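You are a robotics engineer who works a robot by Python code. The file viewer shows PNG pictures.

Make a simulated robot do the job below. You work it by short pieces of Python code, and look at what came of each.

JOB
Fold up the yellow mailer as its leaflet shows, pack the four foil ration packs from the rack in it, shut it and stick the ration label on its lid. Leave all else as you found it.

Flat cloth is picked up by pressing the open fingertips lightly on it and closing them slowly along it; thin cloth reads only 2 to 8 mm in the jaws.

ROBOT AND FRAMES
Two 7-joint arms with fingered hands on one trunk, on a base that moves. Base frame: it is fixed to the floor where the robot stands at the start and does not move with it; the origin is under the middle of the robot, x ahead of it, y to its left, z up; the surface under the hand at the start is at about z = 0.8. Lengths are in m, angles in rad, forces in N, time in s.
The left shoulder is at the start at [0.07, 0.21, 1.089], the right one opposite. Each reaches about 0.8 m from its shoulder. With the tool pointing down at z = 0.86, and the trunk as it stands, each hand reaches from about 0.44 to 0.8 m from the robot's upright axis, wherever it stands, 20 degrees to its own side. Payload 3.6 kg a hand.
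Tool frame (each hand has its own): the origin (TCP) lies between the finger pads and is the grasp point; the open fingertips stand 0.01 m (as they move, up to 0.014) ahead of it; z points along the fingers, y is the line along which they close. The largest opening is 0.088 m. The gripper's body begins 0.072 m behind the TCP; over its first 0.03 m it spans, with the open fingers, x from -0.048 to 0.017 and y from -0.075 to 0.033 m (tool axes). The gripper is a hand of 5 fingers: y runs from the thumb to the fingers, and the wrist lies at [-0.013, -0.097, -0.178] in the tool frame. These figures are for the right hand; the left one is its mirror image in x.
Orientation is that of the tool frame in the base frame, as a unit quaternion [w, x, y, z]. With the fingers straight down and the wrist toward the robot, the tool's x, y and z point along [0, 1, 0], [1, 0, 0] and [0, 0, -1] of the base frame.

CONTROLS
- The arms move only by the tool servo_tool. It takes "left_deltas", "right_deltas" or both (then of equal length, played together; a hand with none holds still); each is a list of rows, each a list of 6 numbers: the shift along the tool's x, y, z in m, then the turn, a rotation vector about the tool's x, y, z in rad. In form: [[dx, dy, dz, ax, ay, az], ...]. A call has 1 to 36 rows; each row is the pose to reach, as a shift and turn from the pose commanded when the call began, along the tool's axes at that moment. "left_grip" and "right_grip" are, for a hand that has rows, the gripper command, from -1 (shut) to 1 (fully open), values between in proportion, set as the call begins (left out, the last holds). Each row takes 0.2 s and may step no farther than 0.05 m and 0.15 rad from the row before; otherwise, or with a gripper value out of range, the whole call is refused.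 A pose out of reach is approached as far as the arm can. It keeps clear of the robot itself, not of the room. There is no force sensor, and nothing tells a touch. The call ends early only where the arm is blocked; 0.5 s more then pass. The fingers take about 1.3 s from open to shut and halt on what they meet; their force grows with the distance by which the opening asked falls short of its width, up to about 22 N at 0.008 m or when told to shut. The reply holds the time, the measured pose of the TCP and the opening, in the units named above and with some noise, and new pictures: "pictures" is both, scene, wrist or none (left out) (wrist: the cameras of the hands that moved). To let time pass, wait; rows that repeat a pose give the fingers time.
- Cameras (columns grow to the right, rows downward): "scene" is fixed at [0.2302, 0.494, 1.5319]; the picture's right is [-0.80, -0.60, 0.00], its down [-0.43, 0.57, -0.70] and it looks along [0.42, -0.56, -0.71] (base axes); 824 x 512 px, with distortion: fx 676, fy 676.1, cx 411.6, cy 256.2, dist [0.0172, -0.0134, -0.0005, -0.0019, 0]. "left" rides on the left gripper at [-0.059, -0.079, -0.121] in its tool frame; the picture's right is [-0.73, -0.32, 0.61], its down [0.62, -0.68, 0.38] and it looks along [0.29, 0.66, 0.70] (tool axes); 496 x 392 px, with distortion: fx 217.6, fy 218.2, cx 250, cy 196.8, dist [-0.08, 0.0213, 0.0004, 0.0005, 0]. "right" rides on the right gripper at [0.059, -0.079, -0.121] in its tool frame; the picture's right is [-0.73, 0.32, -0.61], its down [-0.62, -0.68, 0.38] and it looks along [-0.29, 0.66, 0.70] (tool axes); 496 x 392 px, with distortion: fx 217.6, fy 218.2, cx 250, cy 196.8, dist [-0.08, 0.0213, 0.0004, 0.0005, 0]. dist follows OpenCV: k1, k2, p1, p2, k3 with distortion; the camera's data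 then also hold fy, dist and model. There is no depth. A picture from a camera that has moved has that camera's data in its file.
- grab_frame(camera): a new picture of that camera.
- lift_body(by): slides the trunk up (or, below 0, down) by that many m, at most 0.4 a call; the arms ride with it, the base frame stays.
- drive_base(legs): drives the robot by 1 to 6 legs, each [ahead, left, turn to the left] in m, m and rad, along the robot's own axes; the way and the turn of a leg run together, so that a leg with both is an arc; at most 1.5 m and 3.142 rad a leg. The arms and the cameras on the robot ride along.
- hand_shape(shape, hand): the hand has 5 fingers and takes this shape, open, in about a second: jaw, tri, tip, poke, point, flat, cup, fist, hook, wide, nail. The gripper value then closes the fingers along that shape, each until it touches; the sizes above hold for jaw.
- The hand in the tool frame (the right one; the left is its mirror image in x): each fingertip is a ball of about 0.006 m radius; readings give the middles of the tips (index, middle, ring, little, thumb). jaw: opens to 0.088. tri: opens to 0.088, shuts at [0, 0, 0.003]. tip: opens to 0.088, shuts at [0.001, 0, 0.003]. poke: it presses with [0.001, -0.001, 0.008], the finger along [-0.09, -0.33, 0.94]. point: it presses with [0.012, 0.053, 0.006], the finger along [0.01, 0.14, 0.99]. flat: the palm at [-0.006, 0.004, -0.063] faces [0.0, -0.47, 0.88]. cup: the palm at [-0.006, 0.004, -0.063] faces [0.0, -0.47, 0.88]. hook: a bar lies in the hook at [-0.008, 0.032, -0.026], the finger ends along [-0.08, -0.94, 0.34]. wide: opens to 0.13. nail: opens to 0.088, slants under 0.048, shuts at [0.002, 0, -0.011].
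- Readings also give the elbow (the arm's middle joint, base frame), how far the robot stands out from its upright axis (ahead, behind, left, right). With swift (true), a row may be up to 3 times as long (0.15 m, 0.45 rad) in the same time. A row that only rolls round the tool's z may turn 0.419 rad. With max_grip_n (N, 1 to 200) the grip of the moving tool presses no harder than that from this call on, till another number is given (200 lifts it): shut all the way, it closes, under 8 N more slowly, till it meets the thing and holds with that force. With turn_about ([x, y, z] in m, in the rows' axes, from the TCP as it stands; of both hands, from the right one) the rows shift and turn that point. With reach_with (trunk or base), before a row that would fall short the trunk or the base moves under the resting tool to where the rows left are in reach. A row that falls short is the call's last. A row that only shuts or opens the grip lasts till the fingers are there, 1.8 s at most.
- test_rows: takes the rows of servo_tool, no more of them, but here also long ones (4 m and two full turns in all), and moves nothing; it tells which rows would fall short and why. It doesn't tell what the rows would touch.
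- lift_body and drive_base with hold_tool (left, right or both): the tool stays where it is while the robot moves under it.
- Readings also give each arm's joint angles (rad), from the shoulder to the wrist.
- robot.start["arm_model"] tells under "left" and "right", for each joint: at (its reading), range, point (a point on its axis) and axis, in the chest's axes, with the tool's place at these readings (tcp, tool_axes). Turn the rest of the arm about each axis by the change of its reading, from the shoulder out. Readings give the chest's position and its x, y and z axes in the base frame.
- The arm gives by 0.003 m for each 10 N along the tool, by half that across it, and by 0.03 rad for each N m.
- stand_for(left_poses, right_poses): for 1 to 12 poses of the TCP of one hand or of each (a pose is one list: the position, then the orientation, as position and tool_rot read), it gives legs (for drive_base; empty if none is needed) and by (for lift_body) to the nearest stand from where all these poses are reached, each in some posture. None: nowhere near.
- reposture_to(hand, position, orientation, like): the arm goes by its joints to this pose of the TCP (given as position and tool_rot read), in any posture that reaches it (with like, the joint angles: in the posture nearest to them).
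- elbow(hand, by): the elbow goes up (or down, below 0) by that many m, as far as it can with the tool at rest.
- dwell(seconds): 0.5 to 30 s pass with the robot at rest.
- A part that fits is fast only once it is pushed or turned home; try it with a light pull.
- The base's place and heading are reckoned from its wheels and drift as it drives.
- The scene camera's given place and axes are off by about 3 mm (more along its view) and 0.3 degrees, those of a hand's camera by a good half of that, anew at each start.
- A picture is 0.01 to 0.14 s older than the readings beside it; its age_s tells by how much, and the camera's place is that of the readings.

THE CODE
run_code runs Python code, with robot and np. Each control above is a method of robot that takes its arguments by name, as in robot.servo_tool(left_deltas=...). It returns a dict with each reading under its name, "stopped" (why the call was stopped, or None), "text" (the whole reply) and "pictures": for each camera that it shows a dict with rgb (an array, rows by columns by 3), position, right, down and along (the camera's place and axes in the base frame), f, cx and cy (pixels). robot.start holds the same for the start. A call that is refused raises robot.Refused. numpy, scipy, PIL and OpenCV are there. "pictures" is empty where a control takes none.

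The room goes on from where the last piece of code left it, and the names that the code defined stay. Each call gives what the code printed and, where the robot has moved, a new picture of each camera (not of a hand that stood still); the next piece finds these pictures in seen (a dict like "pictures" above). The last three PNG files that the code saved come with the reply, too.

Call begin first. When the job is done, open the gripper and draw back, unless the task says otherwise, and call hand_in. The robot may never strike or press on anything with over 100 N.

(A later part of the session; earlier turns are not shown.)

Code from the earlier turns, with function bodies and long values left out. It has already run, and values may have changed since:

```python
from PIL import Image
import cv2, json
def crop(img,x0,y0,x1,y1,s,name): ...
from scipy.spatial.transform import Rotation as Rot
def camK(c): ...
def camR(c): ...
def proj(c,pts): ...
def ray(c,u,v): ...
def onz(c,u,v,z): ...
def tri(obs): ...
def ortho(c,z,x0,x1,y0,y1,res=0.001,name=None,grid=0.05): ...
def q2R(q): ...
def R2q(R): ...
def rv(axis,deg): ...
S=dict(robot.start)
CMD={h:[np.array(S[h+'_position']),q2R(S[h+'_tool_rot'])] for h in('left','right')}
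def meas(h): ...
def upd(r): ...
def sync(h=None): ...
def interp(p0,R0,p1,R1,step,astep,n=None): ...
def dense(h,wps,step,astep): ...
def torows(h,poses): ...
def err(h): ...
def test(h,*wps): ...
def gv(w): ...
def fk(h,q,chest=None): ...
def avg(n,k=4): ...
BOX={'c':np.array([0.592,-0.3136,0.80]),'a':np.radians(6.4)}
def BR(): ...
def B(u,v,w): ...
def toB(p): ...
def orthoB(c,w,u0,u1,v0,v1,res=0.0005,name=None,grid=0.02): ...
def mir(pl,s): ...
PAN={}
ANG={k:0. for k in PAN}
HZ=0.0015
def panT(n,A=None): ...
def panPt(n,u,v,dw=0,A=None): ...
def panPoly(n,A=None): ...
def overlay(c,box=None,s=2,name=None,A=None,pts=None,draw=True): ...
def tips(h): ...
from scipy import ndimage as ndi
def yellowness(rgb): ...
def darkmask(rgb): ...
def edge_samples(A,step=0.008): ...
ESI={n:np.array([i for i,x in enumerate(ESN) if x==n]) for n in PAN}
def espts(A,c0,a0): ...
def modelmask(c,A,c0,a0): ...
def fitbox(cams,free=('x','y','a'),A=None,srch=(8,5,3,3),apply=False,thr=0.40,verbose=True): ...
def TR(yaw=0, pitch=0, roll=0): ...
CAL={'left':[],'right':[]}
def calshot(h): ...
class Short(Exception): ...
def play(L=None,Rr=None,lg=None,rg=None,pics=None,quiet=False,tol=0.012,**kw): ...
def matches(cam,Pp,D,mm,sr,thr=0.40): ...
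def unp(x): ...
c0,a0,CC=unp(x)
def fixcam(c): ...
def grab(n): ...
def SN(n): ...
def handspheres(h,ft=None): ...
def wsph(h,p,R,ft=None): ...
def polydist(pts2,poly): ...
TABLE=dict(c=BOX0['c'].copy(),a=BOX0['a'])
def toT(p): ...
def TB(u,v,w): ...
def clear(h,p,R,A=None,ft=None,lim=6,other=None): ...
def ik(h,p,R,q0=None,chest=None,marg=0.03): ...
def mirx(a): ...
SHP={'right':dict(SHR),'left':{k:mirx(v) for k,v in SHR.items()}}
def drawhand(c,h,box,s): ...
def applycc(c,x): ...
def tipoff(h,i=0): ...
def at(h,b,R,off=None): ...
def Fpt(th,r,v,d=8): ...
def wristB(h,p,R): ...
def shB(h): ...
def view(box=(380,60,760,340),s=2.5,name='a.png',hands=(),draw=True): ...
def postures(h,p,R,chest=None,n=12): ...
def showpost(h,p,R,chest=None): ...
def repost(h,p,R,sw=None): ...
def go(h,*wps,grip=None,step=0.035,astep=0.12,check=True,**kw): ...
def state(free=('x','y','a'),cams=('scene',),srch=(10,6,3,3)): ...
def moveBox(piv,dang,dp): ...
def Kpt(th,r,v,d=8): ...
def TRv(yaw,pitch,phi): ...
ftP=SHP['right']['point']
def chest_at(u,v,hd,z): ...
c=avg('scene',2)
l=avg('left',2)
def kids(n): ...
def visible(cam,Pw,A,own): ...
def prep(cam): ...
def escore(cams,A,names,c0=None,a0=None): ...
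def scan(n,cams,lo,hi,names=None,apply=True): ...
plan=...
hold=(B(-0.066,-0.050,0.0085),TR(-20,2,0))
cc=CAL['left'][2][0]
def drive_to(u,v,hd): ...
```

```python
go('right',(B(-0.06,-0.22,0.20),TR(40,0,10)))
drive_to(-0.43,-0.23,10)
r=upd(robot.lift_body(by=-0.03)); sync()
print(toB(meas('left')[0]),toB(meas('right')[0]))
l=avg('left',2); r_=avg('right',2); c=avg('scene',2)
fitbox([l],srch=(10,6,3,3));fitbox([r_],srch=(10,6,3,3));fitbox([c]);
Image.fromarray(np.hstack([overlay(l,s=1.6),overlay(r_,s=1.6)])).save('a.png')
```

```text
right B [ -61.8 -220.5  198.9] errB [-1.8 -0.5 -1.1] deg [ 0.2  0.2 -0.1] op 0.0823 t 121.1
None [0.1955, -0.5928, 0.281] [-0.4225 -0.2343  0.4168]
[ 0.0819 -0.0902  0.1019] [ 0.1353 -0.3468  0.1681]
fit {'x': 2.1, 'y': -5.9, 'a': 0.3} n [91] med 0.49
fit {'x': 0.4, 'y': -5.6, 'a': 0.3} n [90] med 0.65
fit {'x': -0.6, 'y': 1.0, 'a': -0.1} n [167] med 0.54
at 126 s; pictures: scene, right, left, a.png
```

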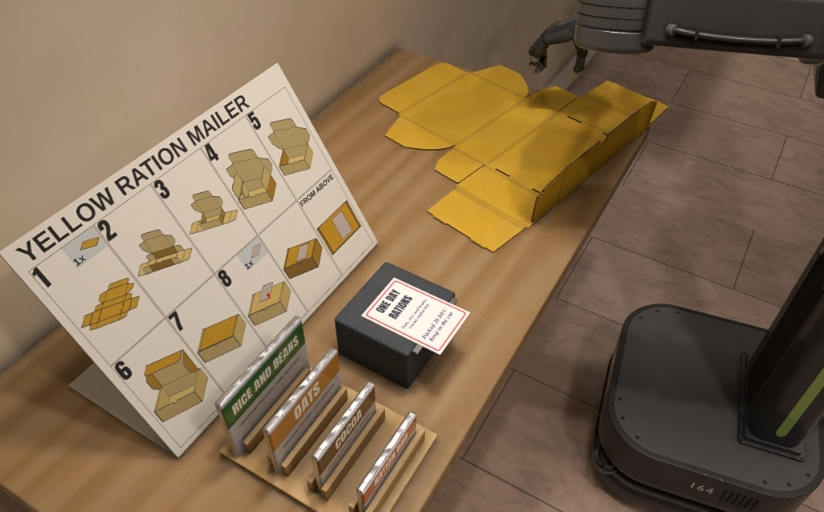

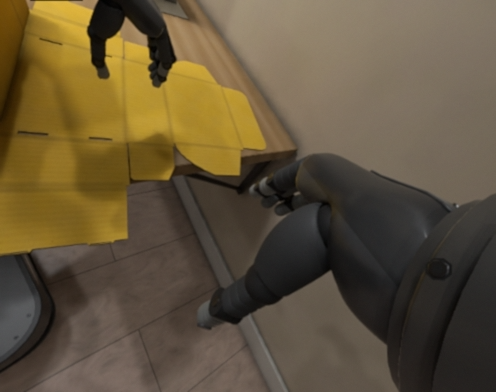

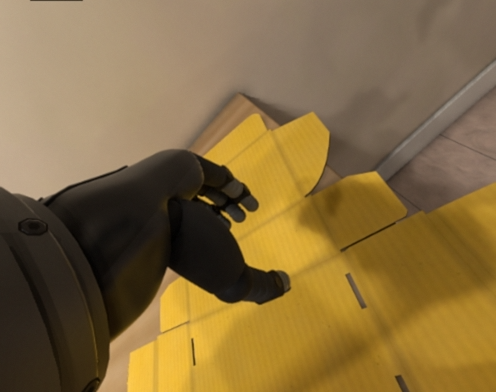

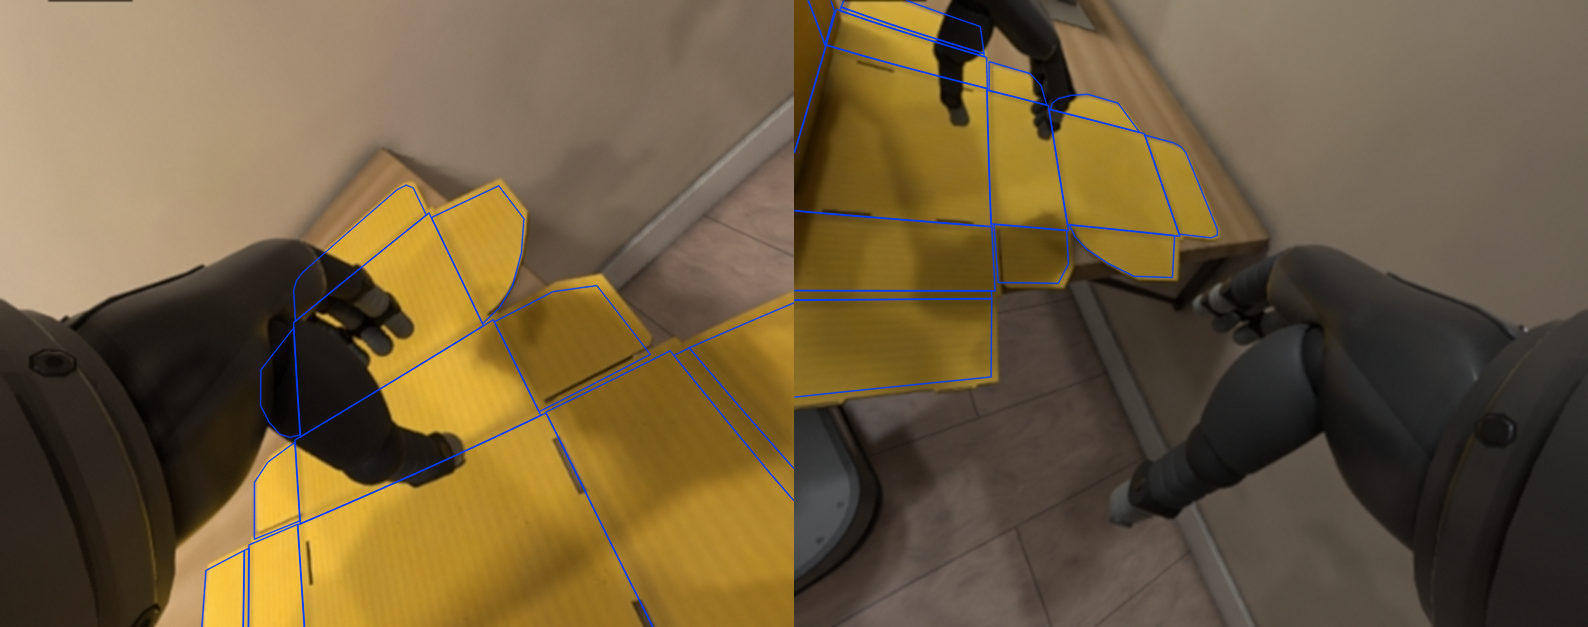

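```python
SCT={'R':np.eye(3),'t':np.zeros(3)}
def grab(n):
    c=applycc(robot.grab_frame(camera=n)['pictures'][n],CC[n])
    if n=='scene':
        c['position']=SCT['R']@c['position']+SCT['t']
        for k in('right','down','along'): c[k]=SCT['R']@c[k]
    return c
def shiftworld(cs,as_,ch,ah):
    Rz=Rot.from_rotvec([0,0,ah-as_]).as_matrix(); t=ch-Rz@cs
    SCT['R']=Rz@SCT['R']; SCT['t']=Rz@SCT['t']+t; TABLE['c']=Rz@TABLE['c']+t; TABLE['a']+=ah-as_; BOX['c']=ch.copy(); BOX['a']=ah
def rereg(hc,sc):
    _,cs,as_=fitbox([sc]); _,ch,ah=fitbox(hc,srch=(10,6,3,3)); shiftworld(cs,as_,ch,ah)
rereg([l,r_],c)
hold=(B(-0.066,-0.050,0.0085),TR(-20,2,0))
go('left',(B(-0.066,-0.05,0.11),hold[1]),grip=1)
go('left',(B(-0.066,-0.05,0.02),hold[1]),step=0.02)
go('left',hold,step=0.005)
print(np.round(toB(tips('left'))*1e3,1))
upd(robot.hand_shape(shape='point',hand='right'))
R0=TRv(70,45,0)
go('right',at('right',(235,-215,60),R0),at('right',(238,-200,-18),R0))
view((380,0,720,260),3);
```

```text
fit {'x': -0.6, 'y': 1.0, 'a': -0.1} n [167] med 0.54
fit {'x': 1.7, 'y': -5.7, 'a': 0.2} n [91, 90] med 0.68
left B [-67.3 -48.9 109.2] errB [-1.3  1.1 -0.8] deg [ 0.   0.2 -0.1] op 0.0861 t 127.5
left B [-65.1 -50.8  18.1] errB [ 0.9 -0.8 -1.9] deg [ 0.   0.3 -0.1] op 0.0861 t 129.0
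left B [-64.1 -50.1   9.7] errB [ 1.9 -0.1  1.2] deg [ 0.  -0.1 -0.1] op 0.0858 t 130.1
[[ -19.5  -71.2    9.5]
 [ -13.   -57.8    8.4]
 [  -8.1  -44.1    9.8]
 [  -9.5  -31.5   25.7]
 [-111.   -33.5    6.9]]
right B [ 237.1 -240.   -59.2] errB [ 0.4  0.1 -0. ] deg [-0.   0.2  0.1] op 0.0807 t 135.2
at 135 s; pictures: scene, right, left, a.png
```

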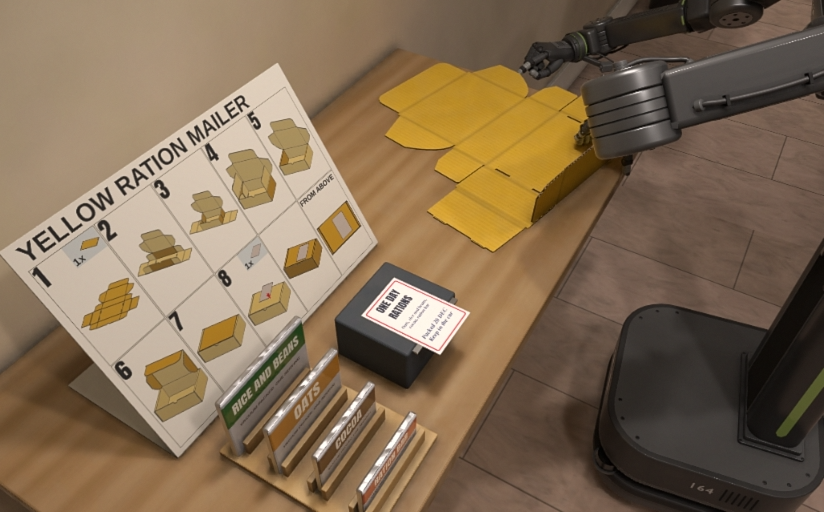

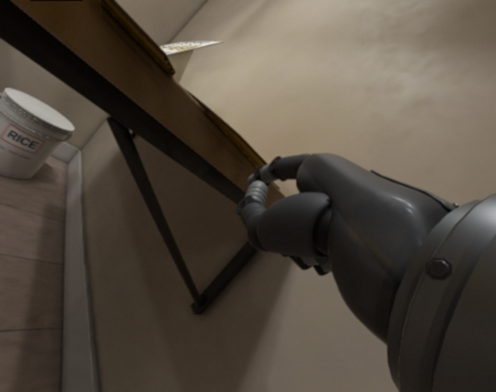

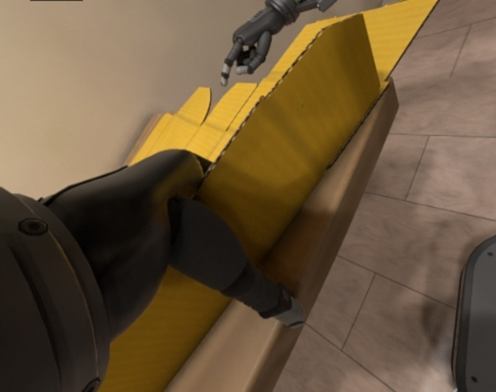

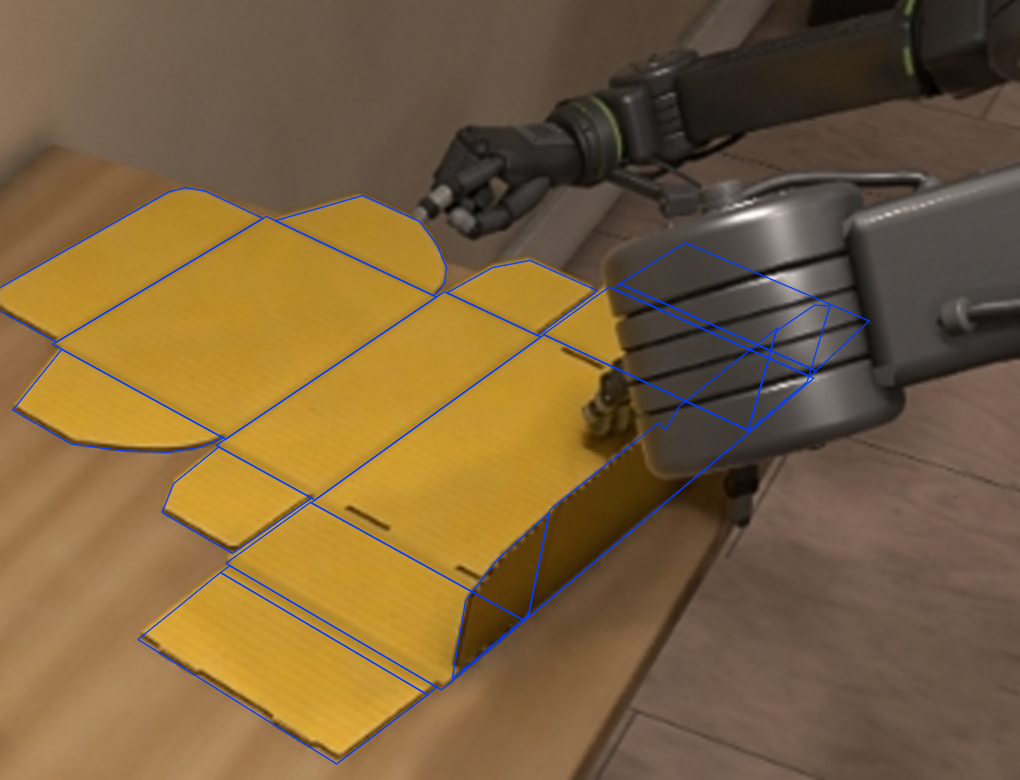

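```python
hold=(B(-0.066,-0.050,0.0085),TR(-20,-2,0))
go('left',hold,step=0.005); print(np.round(toB(tips('left'))*1e3,1)[:,2])
go('right',at('right',(242,-156,-18),R0),step=0.012)
go('right',at('right',(240,-152,45),R0),step=0.01)
view((380,0,720,260),3,draw=False);
```

```text
left B [-63.7 -50.1  12.7] errB [ 2.3 -0.1  4.2] deg [-0.6 -1.2 -0.1] op 0.0858 t 135.9
[10.1  9.9 10.4 26.5 12.3]
right B [ 241.3 -195.   -56.3] errB [ 1.  0. -0.] deg [-0.2  0.2  0.1] op 0.0807 t 137.2
right B [ 238.5 -190.8    6.3] errB [ 0.2  0.3 -0.4] deg [0.  0.1 0.2] op 0.0807 t 139.1
at 139 s; pictures: scene, right, a.png
```

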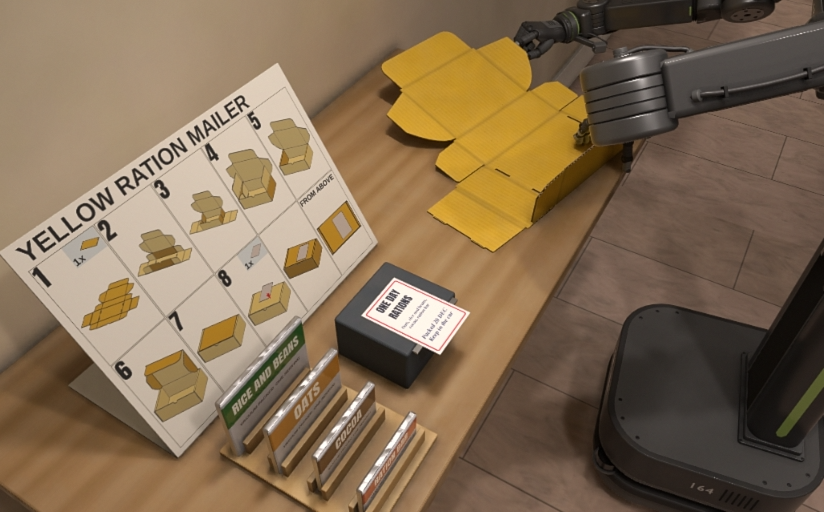

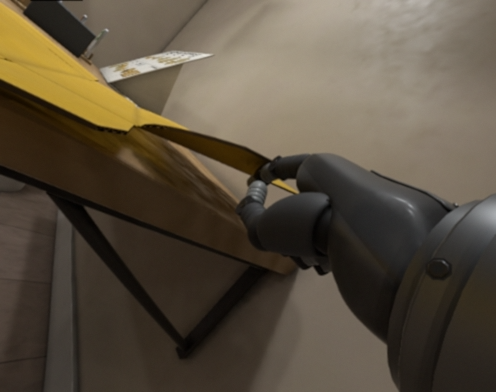

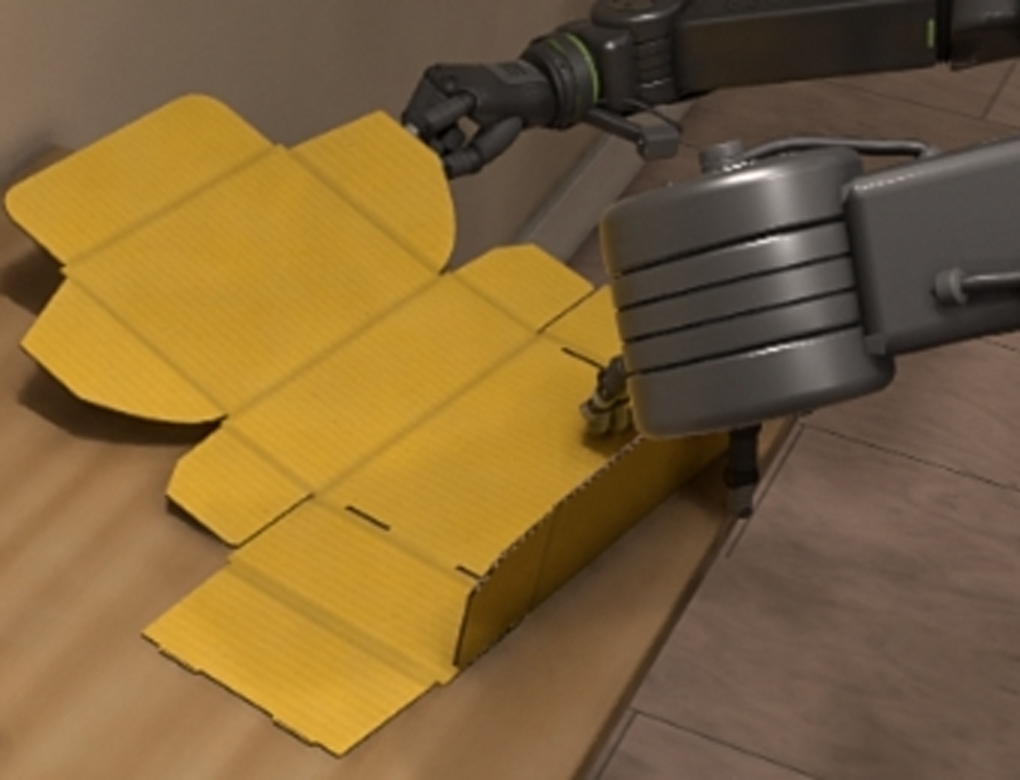

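```python
wp=[at('right',Kpt(22,162,-120),TRv(78,48,0)),at('right',Kpt(28,152,-88),TRv(85,48,5)),at('right',Kpt(42,125,-80),TRv(95,48,20)),at('right',Kpt(54,108,-78),TRv(99,45,20)),at('right',Kpt(65,95,-75),TRv(102,42,20))]
go('right',*wp,step=0.01,astep=0.05)
print(err('left'))
ANG.update(K=62,lid=10); view((380,0,720,260),3);
```

```text
right B [ 131.1 -108.5   45.6] errB [2.1 0.8 1.3] deg [-0.2  0.3 -0.4] op 0.0003 t 143.9
(array([0.0037, 0.0005, 0.0042]), array([-0.475 , -1.142 ,  0.3579]))
at 144 s; pictures: scene, right, a.png
```

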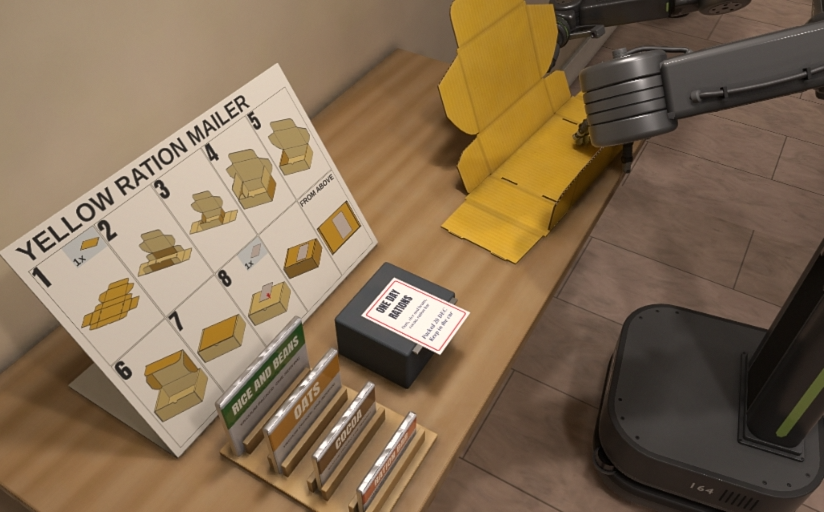

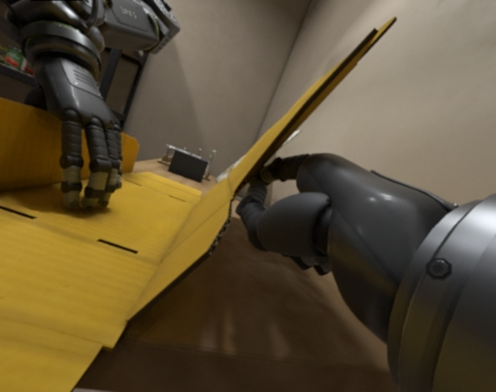

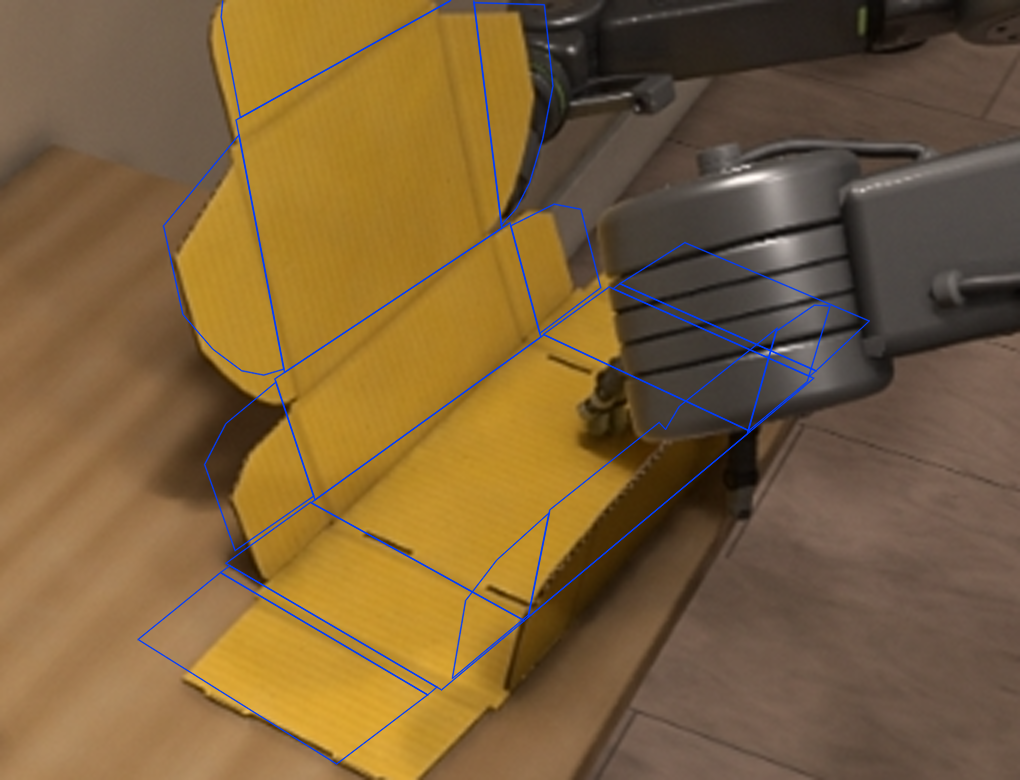

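```python
piv=tips('left')[1]
moveBox(piv,9,np.zeros(3))
cs=state(('x','y','a','K','lid'),cams=('scene','right'),srch=(14,10,6,3,3))
print(np.round(toB(tips('left'))*1e3),np.round(toB(tips('right'))*1e3)[0])
Image.fromarray(np.hstack([overlay(cs[0],(400,0,700,280),2.5),overlay(cs[1],None,700/392)[:700]])).save('a.png')
```

```text
fit {'x': -3.3, 'y': -0.4, 'a': -3.6, 'K': 58.8, 'lid': 9.4} n [80, 143] med 1.0
box T [ -17.9 -116.1    0. ] yaw -7.4
[[ -12.  -69.   10.]
 [  -5.  -57.    8.]
 [   2.  -44.   10.]
 [   3.  -32.   28.]
 [-100.  -24.   12.]] [131. -86.  87.]
at 144 s; pictures: a.png
```

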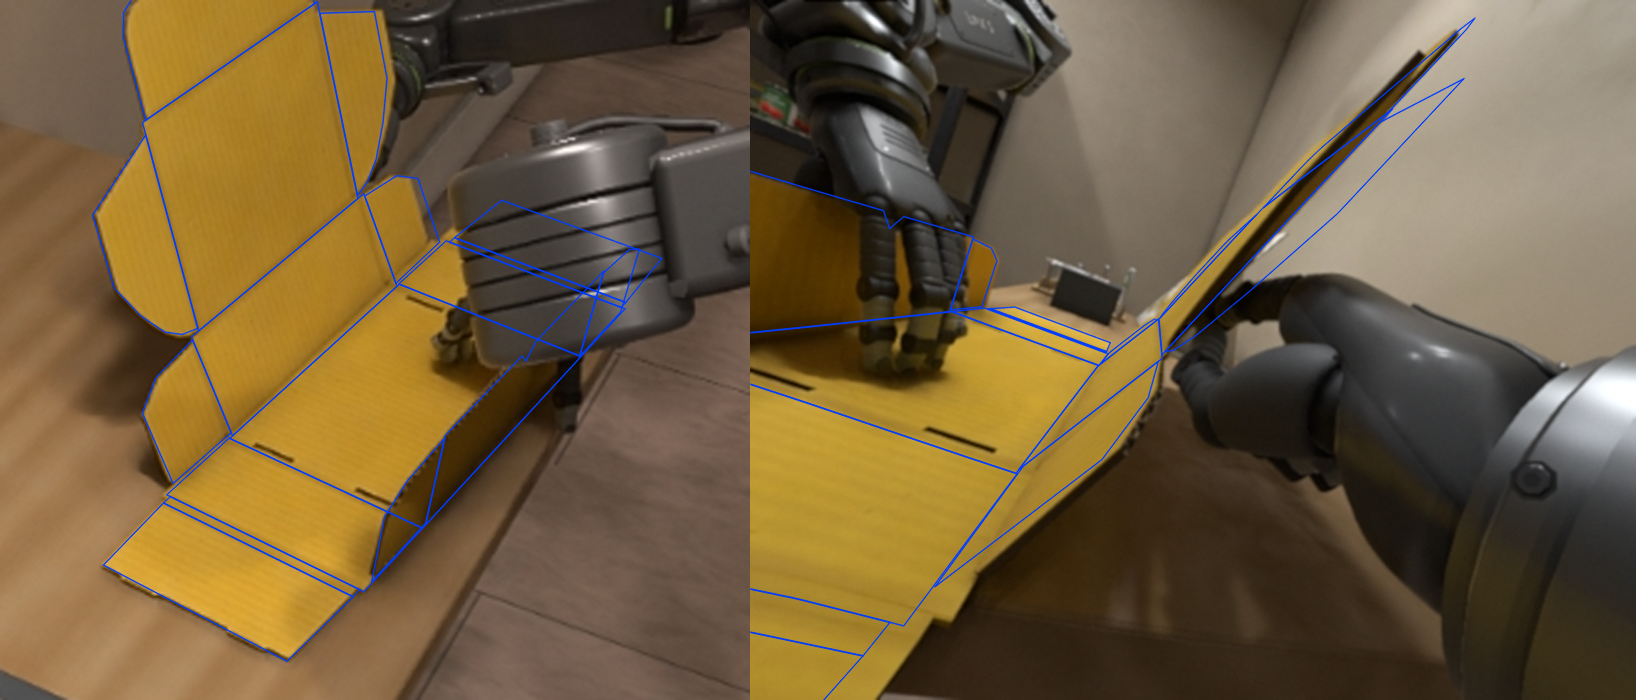

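```python
p,R=CMD['left']; go('left',(p+[0,0,-0.002],R))
wp=[at('right',Kpt(70,85,-75),TRv(100,40,15)),at('right',Kpt(80,72,-66),TRv(104,37,10)),at('right',Kpt(92,66,-62),TRv(106,35,5))]
go('right',*wp,step=0.008,astep=0.05)
print(err('left'))
ANG.update(K=90,lid=0)
cs=state(('x','y','a','K','lid'),cams=('scene','right'),srch=(14,10,6,3,3))
print(np.round(toB(tips('left'))*1e3),np.round(toB(tips('right'))*1e3)[0])
def two(cs,box=(400,0,700,280),draw=True): Image.fromarray(np.hstack([overlay(cs[0],box,700/(box[3]-box[1]),draw=draw)[:700]]+[overlay(c,None,700/392,draw=draw)[:700] for c in cs[1:2]])).save('a.png')
two(cs)
```

```text
left B [-54.3 -44.8  12.5] errB [3.8 0.4 6. ] deg [-0.6 -1.5  0.2] op 0.0863 t 144.7
right B [100.4 -98.8  39.8] errB [0.3 1.1 3.1] deg [ 0.6  0.2 -0.1] op 0.0 t 147.0
(array([ 0.0034, -0.    ,  0.0058]), array([-0.4525, -1.3971,  0.2948]))
fit {'x': 6.6, 'y': 1.3, 'a': 1.7, 'K': 97.2, 'lid': 3.1} n [91, 126] med 0.63
box T [ -11.2 -115.5    0. ] yaw -5.8
[[ -21.  -71.   10.]
 [ -14.  -59.    8.]
 [  -6.  -45.   10.]
 [  -5.  -34.   28.]
 [-107.  -23.   12.]] [ 71. -63.  76.]
at 147 s; pictures: scene, right, a.png
```

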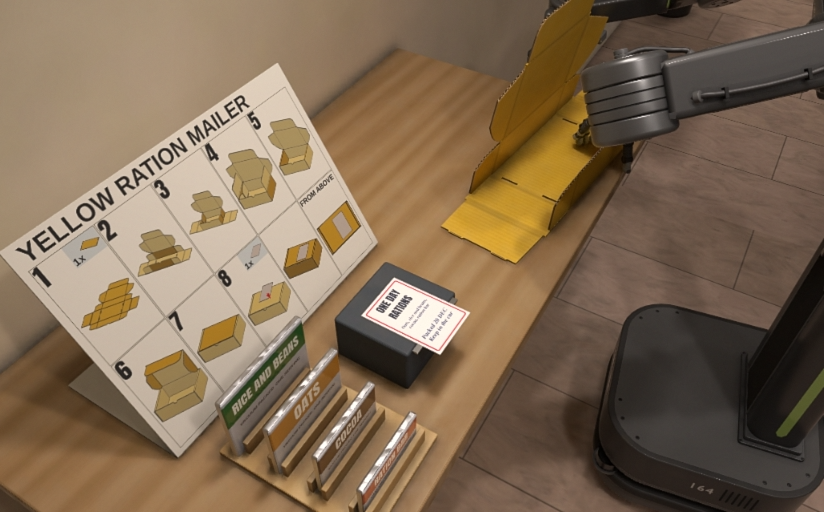

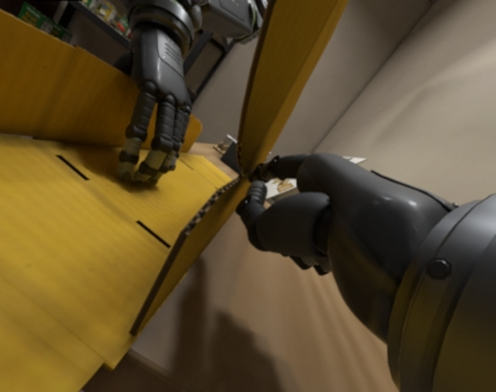

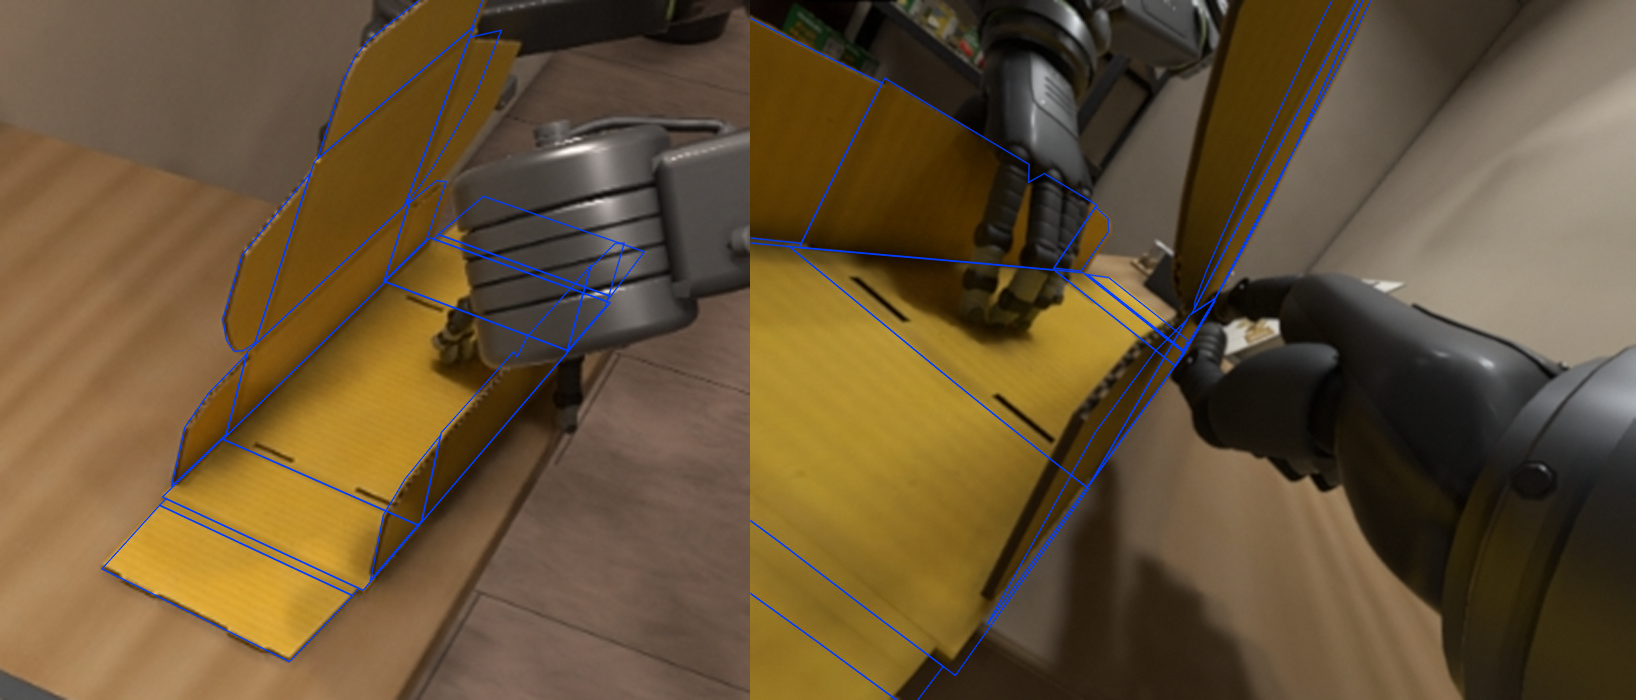

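```python
ANG.update(DR=10,K=93); BOX['c']=TB(-0.016,-0.116,0); BOX['a']=TABLE['a']+np.radians(-7)
cs=state(('x','y','a','K','lid','DR'),cams=('scene','right'),srch=(6,4,3,3))
print(np.round(toB(tips('right'))*1e3)[0],S['right_fingertips'][0])
off=ftP[0]
wp=[at('right',Kpt(105,64,-62),TRv(105,28,-2),off),at('right',Kpt(117,64,-62),TRv(103,20,-8),off),at('right',Kpt(127,64,-62),TRv(100,15,-15),off)]
go('right',*wp,step=0.008,astep=0.05)
print(err('left'))
ANG.update(K=125,lid=0)
cs=[grab('scene'),grab('right')]; fitbox(cs,('K','lid'),apply=True); two(cs)
```

```text
fit {'x': 9.9, 'y': 0.3, 'a': 2.5, 'K': 98.5, 'lid': 2.2, 'DR': 22.2} n [96, 144] med 0.51
box T [  -6.1 -116.8    0. ] yaw -4.5
[ 64. -64.  76.] [0.0127, 0.0557, -0.0016]
right B [  62.1 -110.4   57.8] errB [-4.6  2.4 10.8] deg [2.4 0.6 0.7] op 0.0 t 150.0
(array([0.0017, 0.0009, 0.0057]), array([-0.2527, -1.2781,  0.6085]))
fit {'K': 121.1, 'lid': -0.0} n [97, 127] med 0.6
at 150 s; pictures: scene, right, a.png
```

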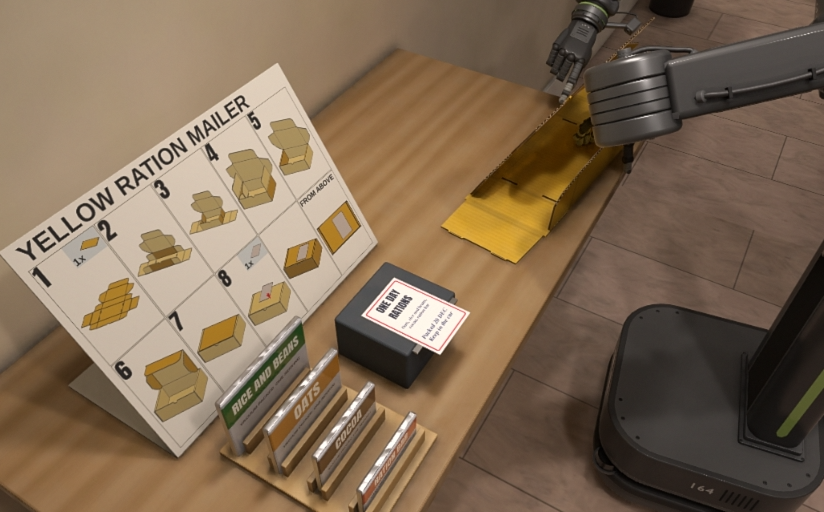

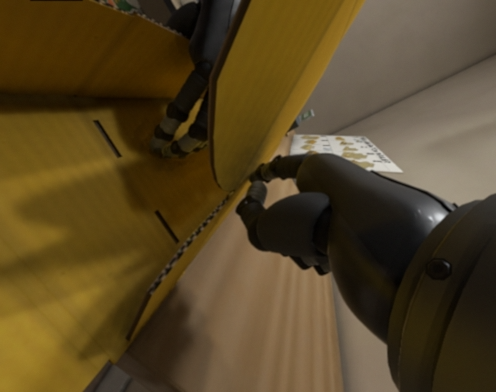

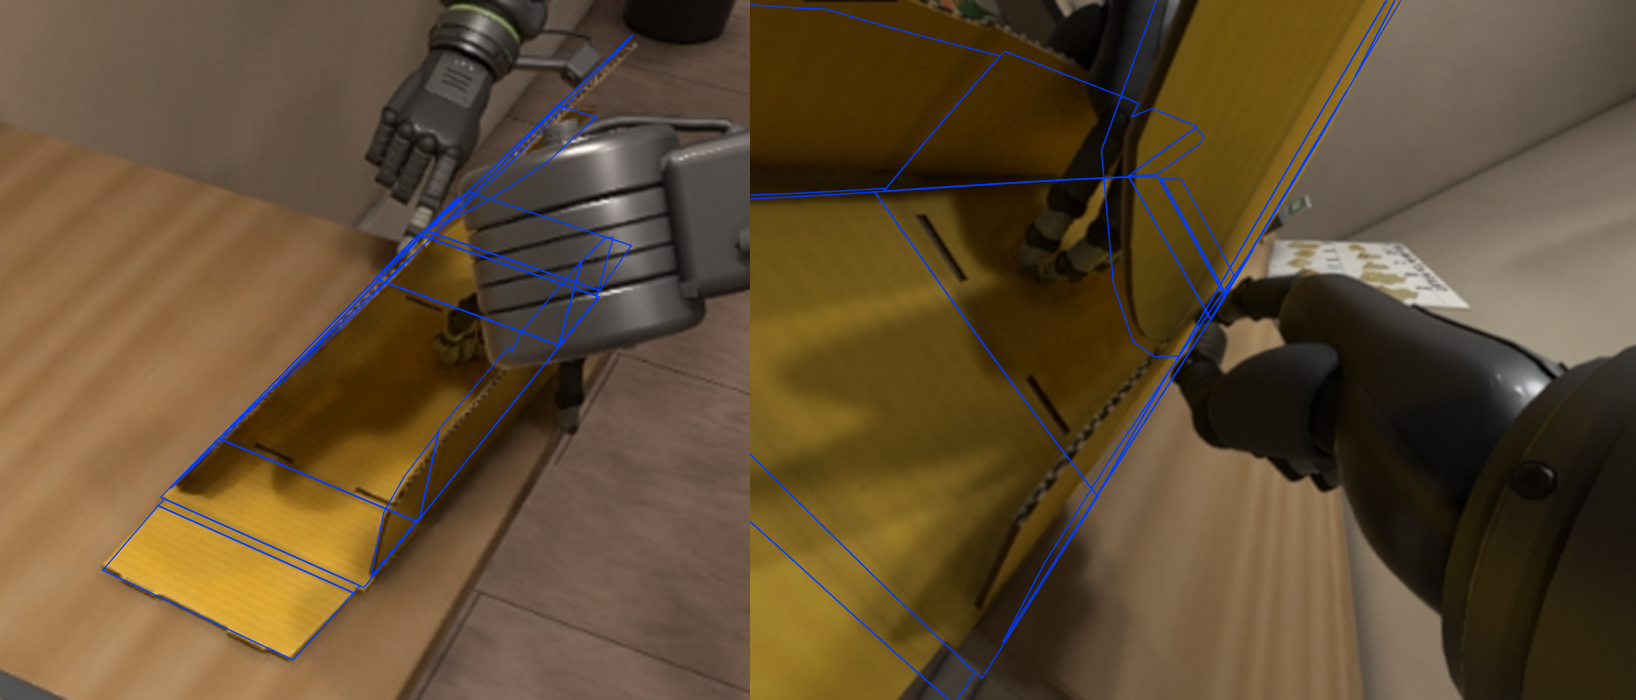

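```python
go('right',at('right',Kpt(112,76,-64),TRv(103,22,-8),off),at('right',Kpt(92,76,-66),TRv(105,30,0),off),at('right',Kpt(70,85,-75),TRv(104,35,5),off),step=0.012,astep=0.06)
upd(robot.dwell(seconds=0.7))
print(err('left'))
ANG.update(K=85,lid=0,DR=12); BOX['c']=TB(-0.014,-0.116,0); BOX['a']=TABLE['a']+np.radians(-6)
cs=state(('x','y','a','K','lid','DR'),cams=('scene','right'),srch=(14,10,6,3,3)); two(cs)
```

```text
right B [ 131.5 -114.4   44.4] errB [1.3 1.4 1.3] deg [-0.3  0.  -0.1] op 0.0 t 153.1
(array([ 0.0034, -0.0008,  0.0063]), array([-0.4511, -1.3972,  0.3556]))
fit {'x': 0.2, 'y': 1.8, 'a': -0.5, 'K': 73.0, 'lid': 5.0, 'DR': 8.8} n [89, 66] med 0.69
box T [ -13.6 -114.3    0. ] yaw -6.5
at 154 s; pictures: scene, right, a.png
```

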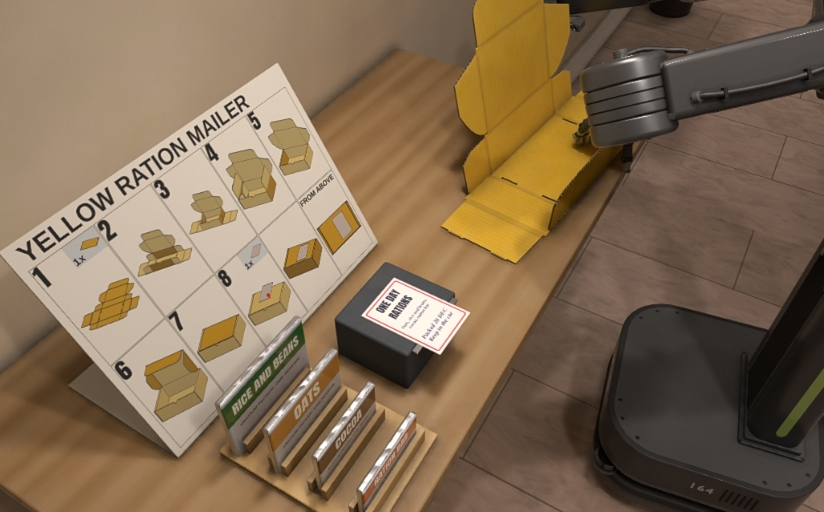

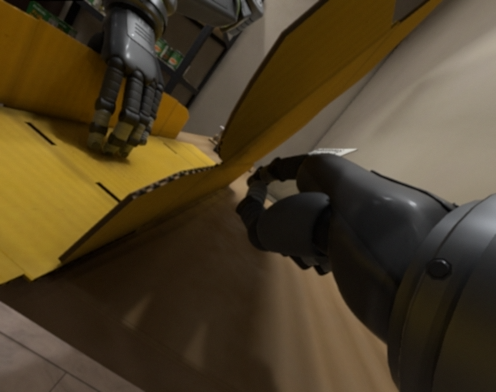

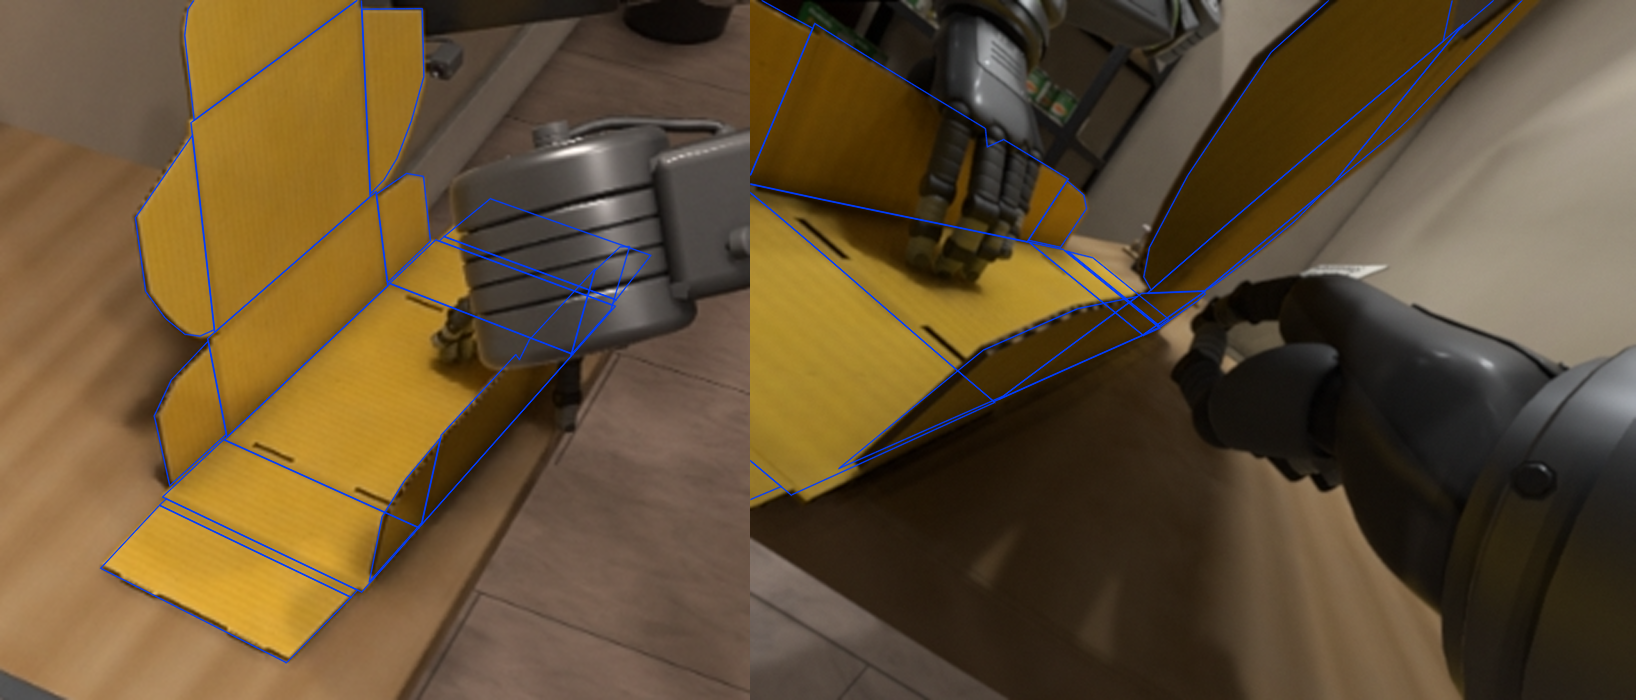

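```python
pl=[(74,60,20,(116,38,8)),(74,60,8,(116,38,8)),(90,62,8,(116,33,0)),(105,64,8,(114,27,-8)),(120,64,8,(112,20,-16)),(132,63,8,(110,14,-24))]
wp=[at('right',Kpt(t,r,-62,d),TRv(*o),off) for t,r,d,o in pl]
for w,x_ in zip(wp,pl): print(clear('right',*w,A=dict(ANG,K=x_[0]),lim=6))
go('right',at('right',(135,-64,62),TRv(114,38,8),off),*wp[:2],step=0.012)
go('right',*wp[2:],step=0.007,astep=0.05,tol=0.02)
print(err('left'))
ANG.update(K=128,lid=-8)
cs=[grab('scene'),grab('right')]; fitbox(cs,('K','lid'),apply=True); two(cs)
```

```text
{}
{'K/f0': 2, 'K/tip0': 1, 'lid/f0': 5}
{'K/f0': 2, 'K/tip0': 0, 'lid/f0': 5}
{'K/f0': 2, 'K/tip0': 0, 'lid/f0': 5}
{'K/f0': 2, 'K/tip0': 0, 'lid/f0': 5}
{'K/f0': 2, 'K/tip0': 0, 'lid/f0': 5}
TEST right hand would fall short: row 1, 2, 3 (row 1: joint 6 at its end (1 is at the shoulder); short by 0.012 m and 0.07 rad; the last pose is in reach with the trunk moved by -0.1 m; with reach_with the robot looks for a place from which the rows are in reach)
right fingertips at the last pose, as now bent (base frame): [[0.695, -
Traceback (most recent call last):
  File "code43", line 5, in <module>
    go('right',at('right',(135,-64,62),TRv(114,38,8),off),*wp[:2],step=0.012)
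    ~~^^^^^^^^^^^^^^^^^^^^^^^^^^^^^^^^^^^^^^^^^^^^^^^^^^^^^^^^^^^^^^^^^^^^^^^
  File "code27", line 26, in go
    if not t.startswith('every row'): print('TEST',t[:330]); raise Short()
                                                             ^^^^^^^^^^^^^
Short
at 154 s; pictures: scene
```

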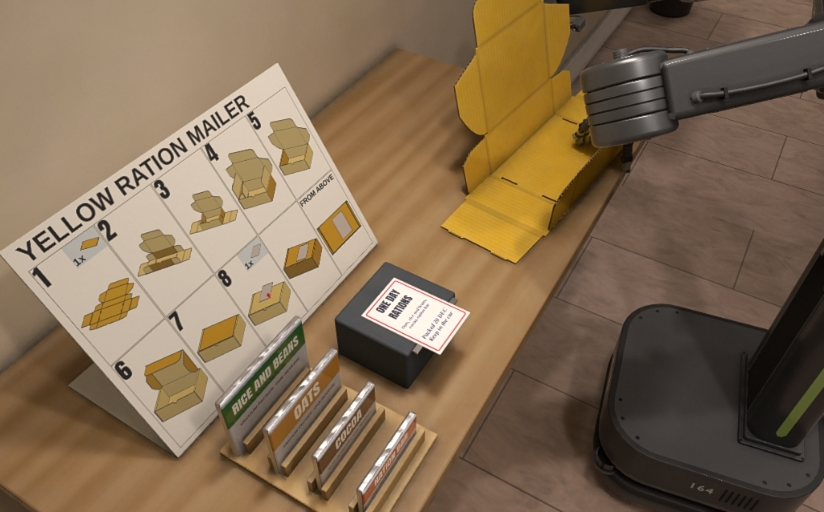

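```python
print(S['right_joint angles'],toB(S['right_elbow']))
showpost('right',*wp[1])
upd(robot.elbow(hand='right',by=0.12)); print(S['right_joint angles'],toB(S['right_elbow']),err('right'))
pl=[(74,60,20,(109,34,0)),(74,60,8,(109,34,0)),(90,62,8,(113,30,-2)),(105,64,8,(113,25,-9)),(120,64,8,(112,20,-16)),(132,63,8,(110,14,-24))]
wp=[at('right',Kpt(t,r,-62,d),TRv(*o),off) for t,r,d,o in pl]
for w,x_ in zip(wp,pl): print(clear('right',*w,A=dict(ANG,K=x_[0]),lim=6))
go('right',at('right',(135,-64,62),TRv(107,34,3),off),*wp[:2],step=0.012)
go('right',*wp[2:],step=0.007,astep=0.05,tol=0.02)
print(err('left'))
ANG.update(K=128,lid=-8)
cs=[grab('scene'),grab('right')]; fitbox(cs,('K','lid'),apply=True); two(cs)
```

```text
[0.754, 0.531, -0.834, 1.005, 2.185, -1.281, -1.585] [-0.0435 -0.4151  0.2031]
right [(20, -0.31, 6), (40, -0.22, 6), (60, -0.13, 6), (80, -0.07, 6), (100, -0.04, 6), (120, -0.04, 6), (140, -0.08, 6)]
[1.044, 0.635, -1.496, 1.007, 2.766, -1.108, -1.819] [-0.0089 -0.4289  0.2575] (array([0.0011, 0.0011, 0.001 ]), array([-0.343 ,  0.0256, -0.0631]))
{}
{'K/f0': 0, 'K/tip0': 1, 'lid/f0': 1}
{'K/f0': 1, 'K/tip0': 0, 'lid/f0': 4}
{'K/f0': 2, 'K/tip0': 0, 'lid/f0': 5}
{'K/f0': 2, 'K/tip0': 0, 'lid/f0': 5}
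{'K/f0': 2, 'K/tip0': 0, 'lid/f0': 5}
right B [124.1 -99.9  24.4] errB [-0.4  1.3  0.4] deg [-0.2  0.  -0.1] op 0.0 t 156.7
right B [  73.3 -107.    52.6] errB [1.9 1.7 1.1] deg [ 0.2 -0.1 -0.4] op 0.0 t 160.5
(array([ 0.0032, -0.0008,  0.0062]), array([-0.4511, -1.3972,  0.3556]))
fit {'K': 132.8, 'lid': -5.0} n [118, 53] med 0.41
at 160 s; pictures: scene, right, a.png
```

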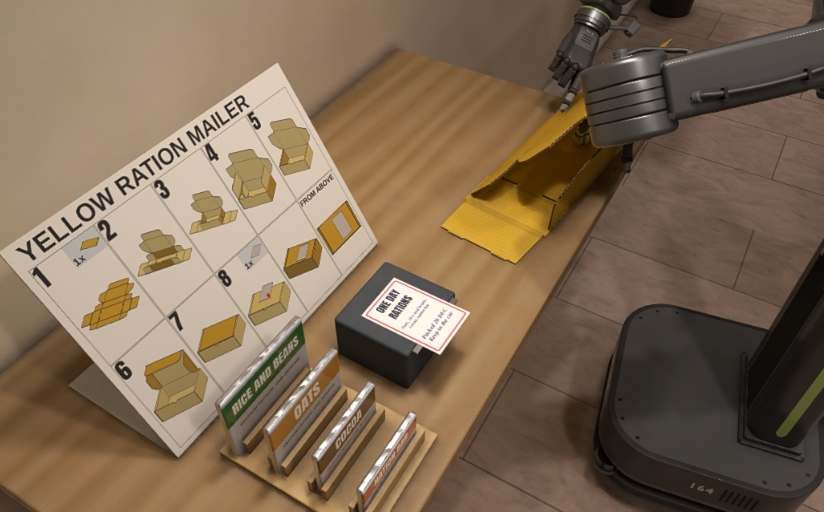

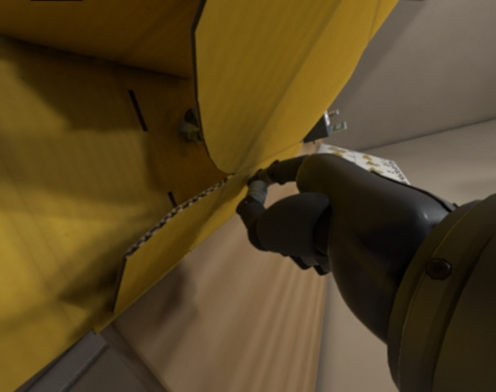

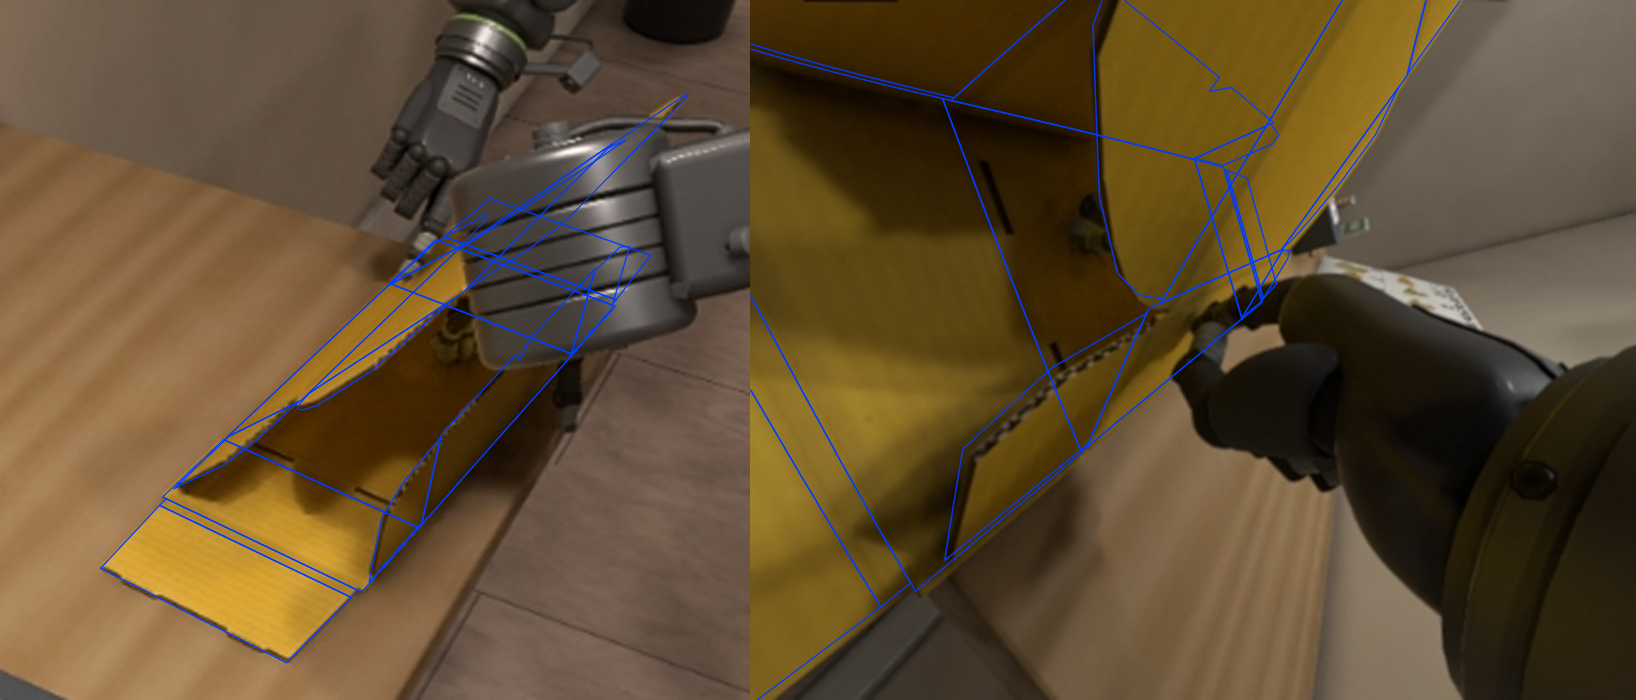

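```python
go('right',*wp[-2:1:-1],at('right',Kpt(75,66,-70,12),TRv(105,32,0),off),step=0.012,astep=0.06)
upd(robot.dwell(seconds=1))
ANG.update(K=88,lid=3)
cs=state(('x','y','a','K','lid','DR'),cams=('scene','right'),srch=(14,10,6,3,3)); two(cs)
```

```text
right B [ 127.7 -111.3   29.7] errB [ 1.3  0.7 -1.1] deg [-0.   0.1  0.1] op 0.0805 t 163.7
fit {'x': 1.2, 'y': -0.1, 'a': 0.2, 'K': 92.3, 'lid': 0.9, 'DR': 10.8} n [105, 74] med 0.76
box T [ -12.4 -114.6    0. ] yaw -6.3
at 165 s; pictures: scene, right, a.png
```

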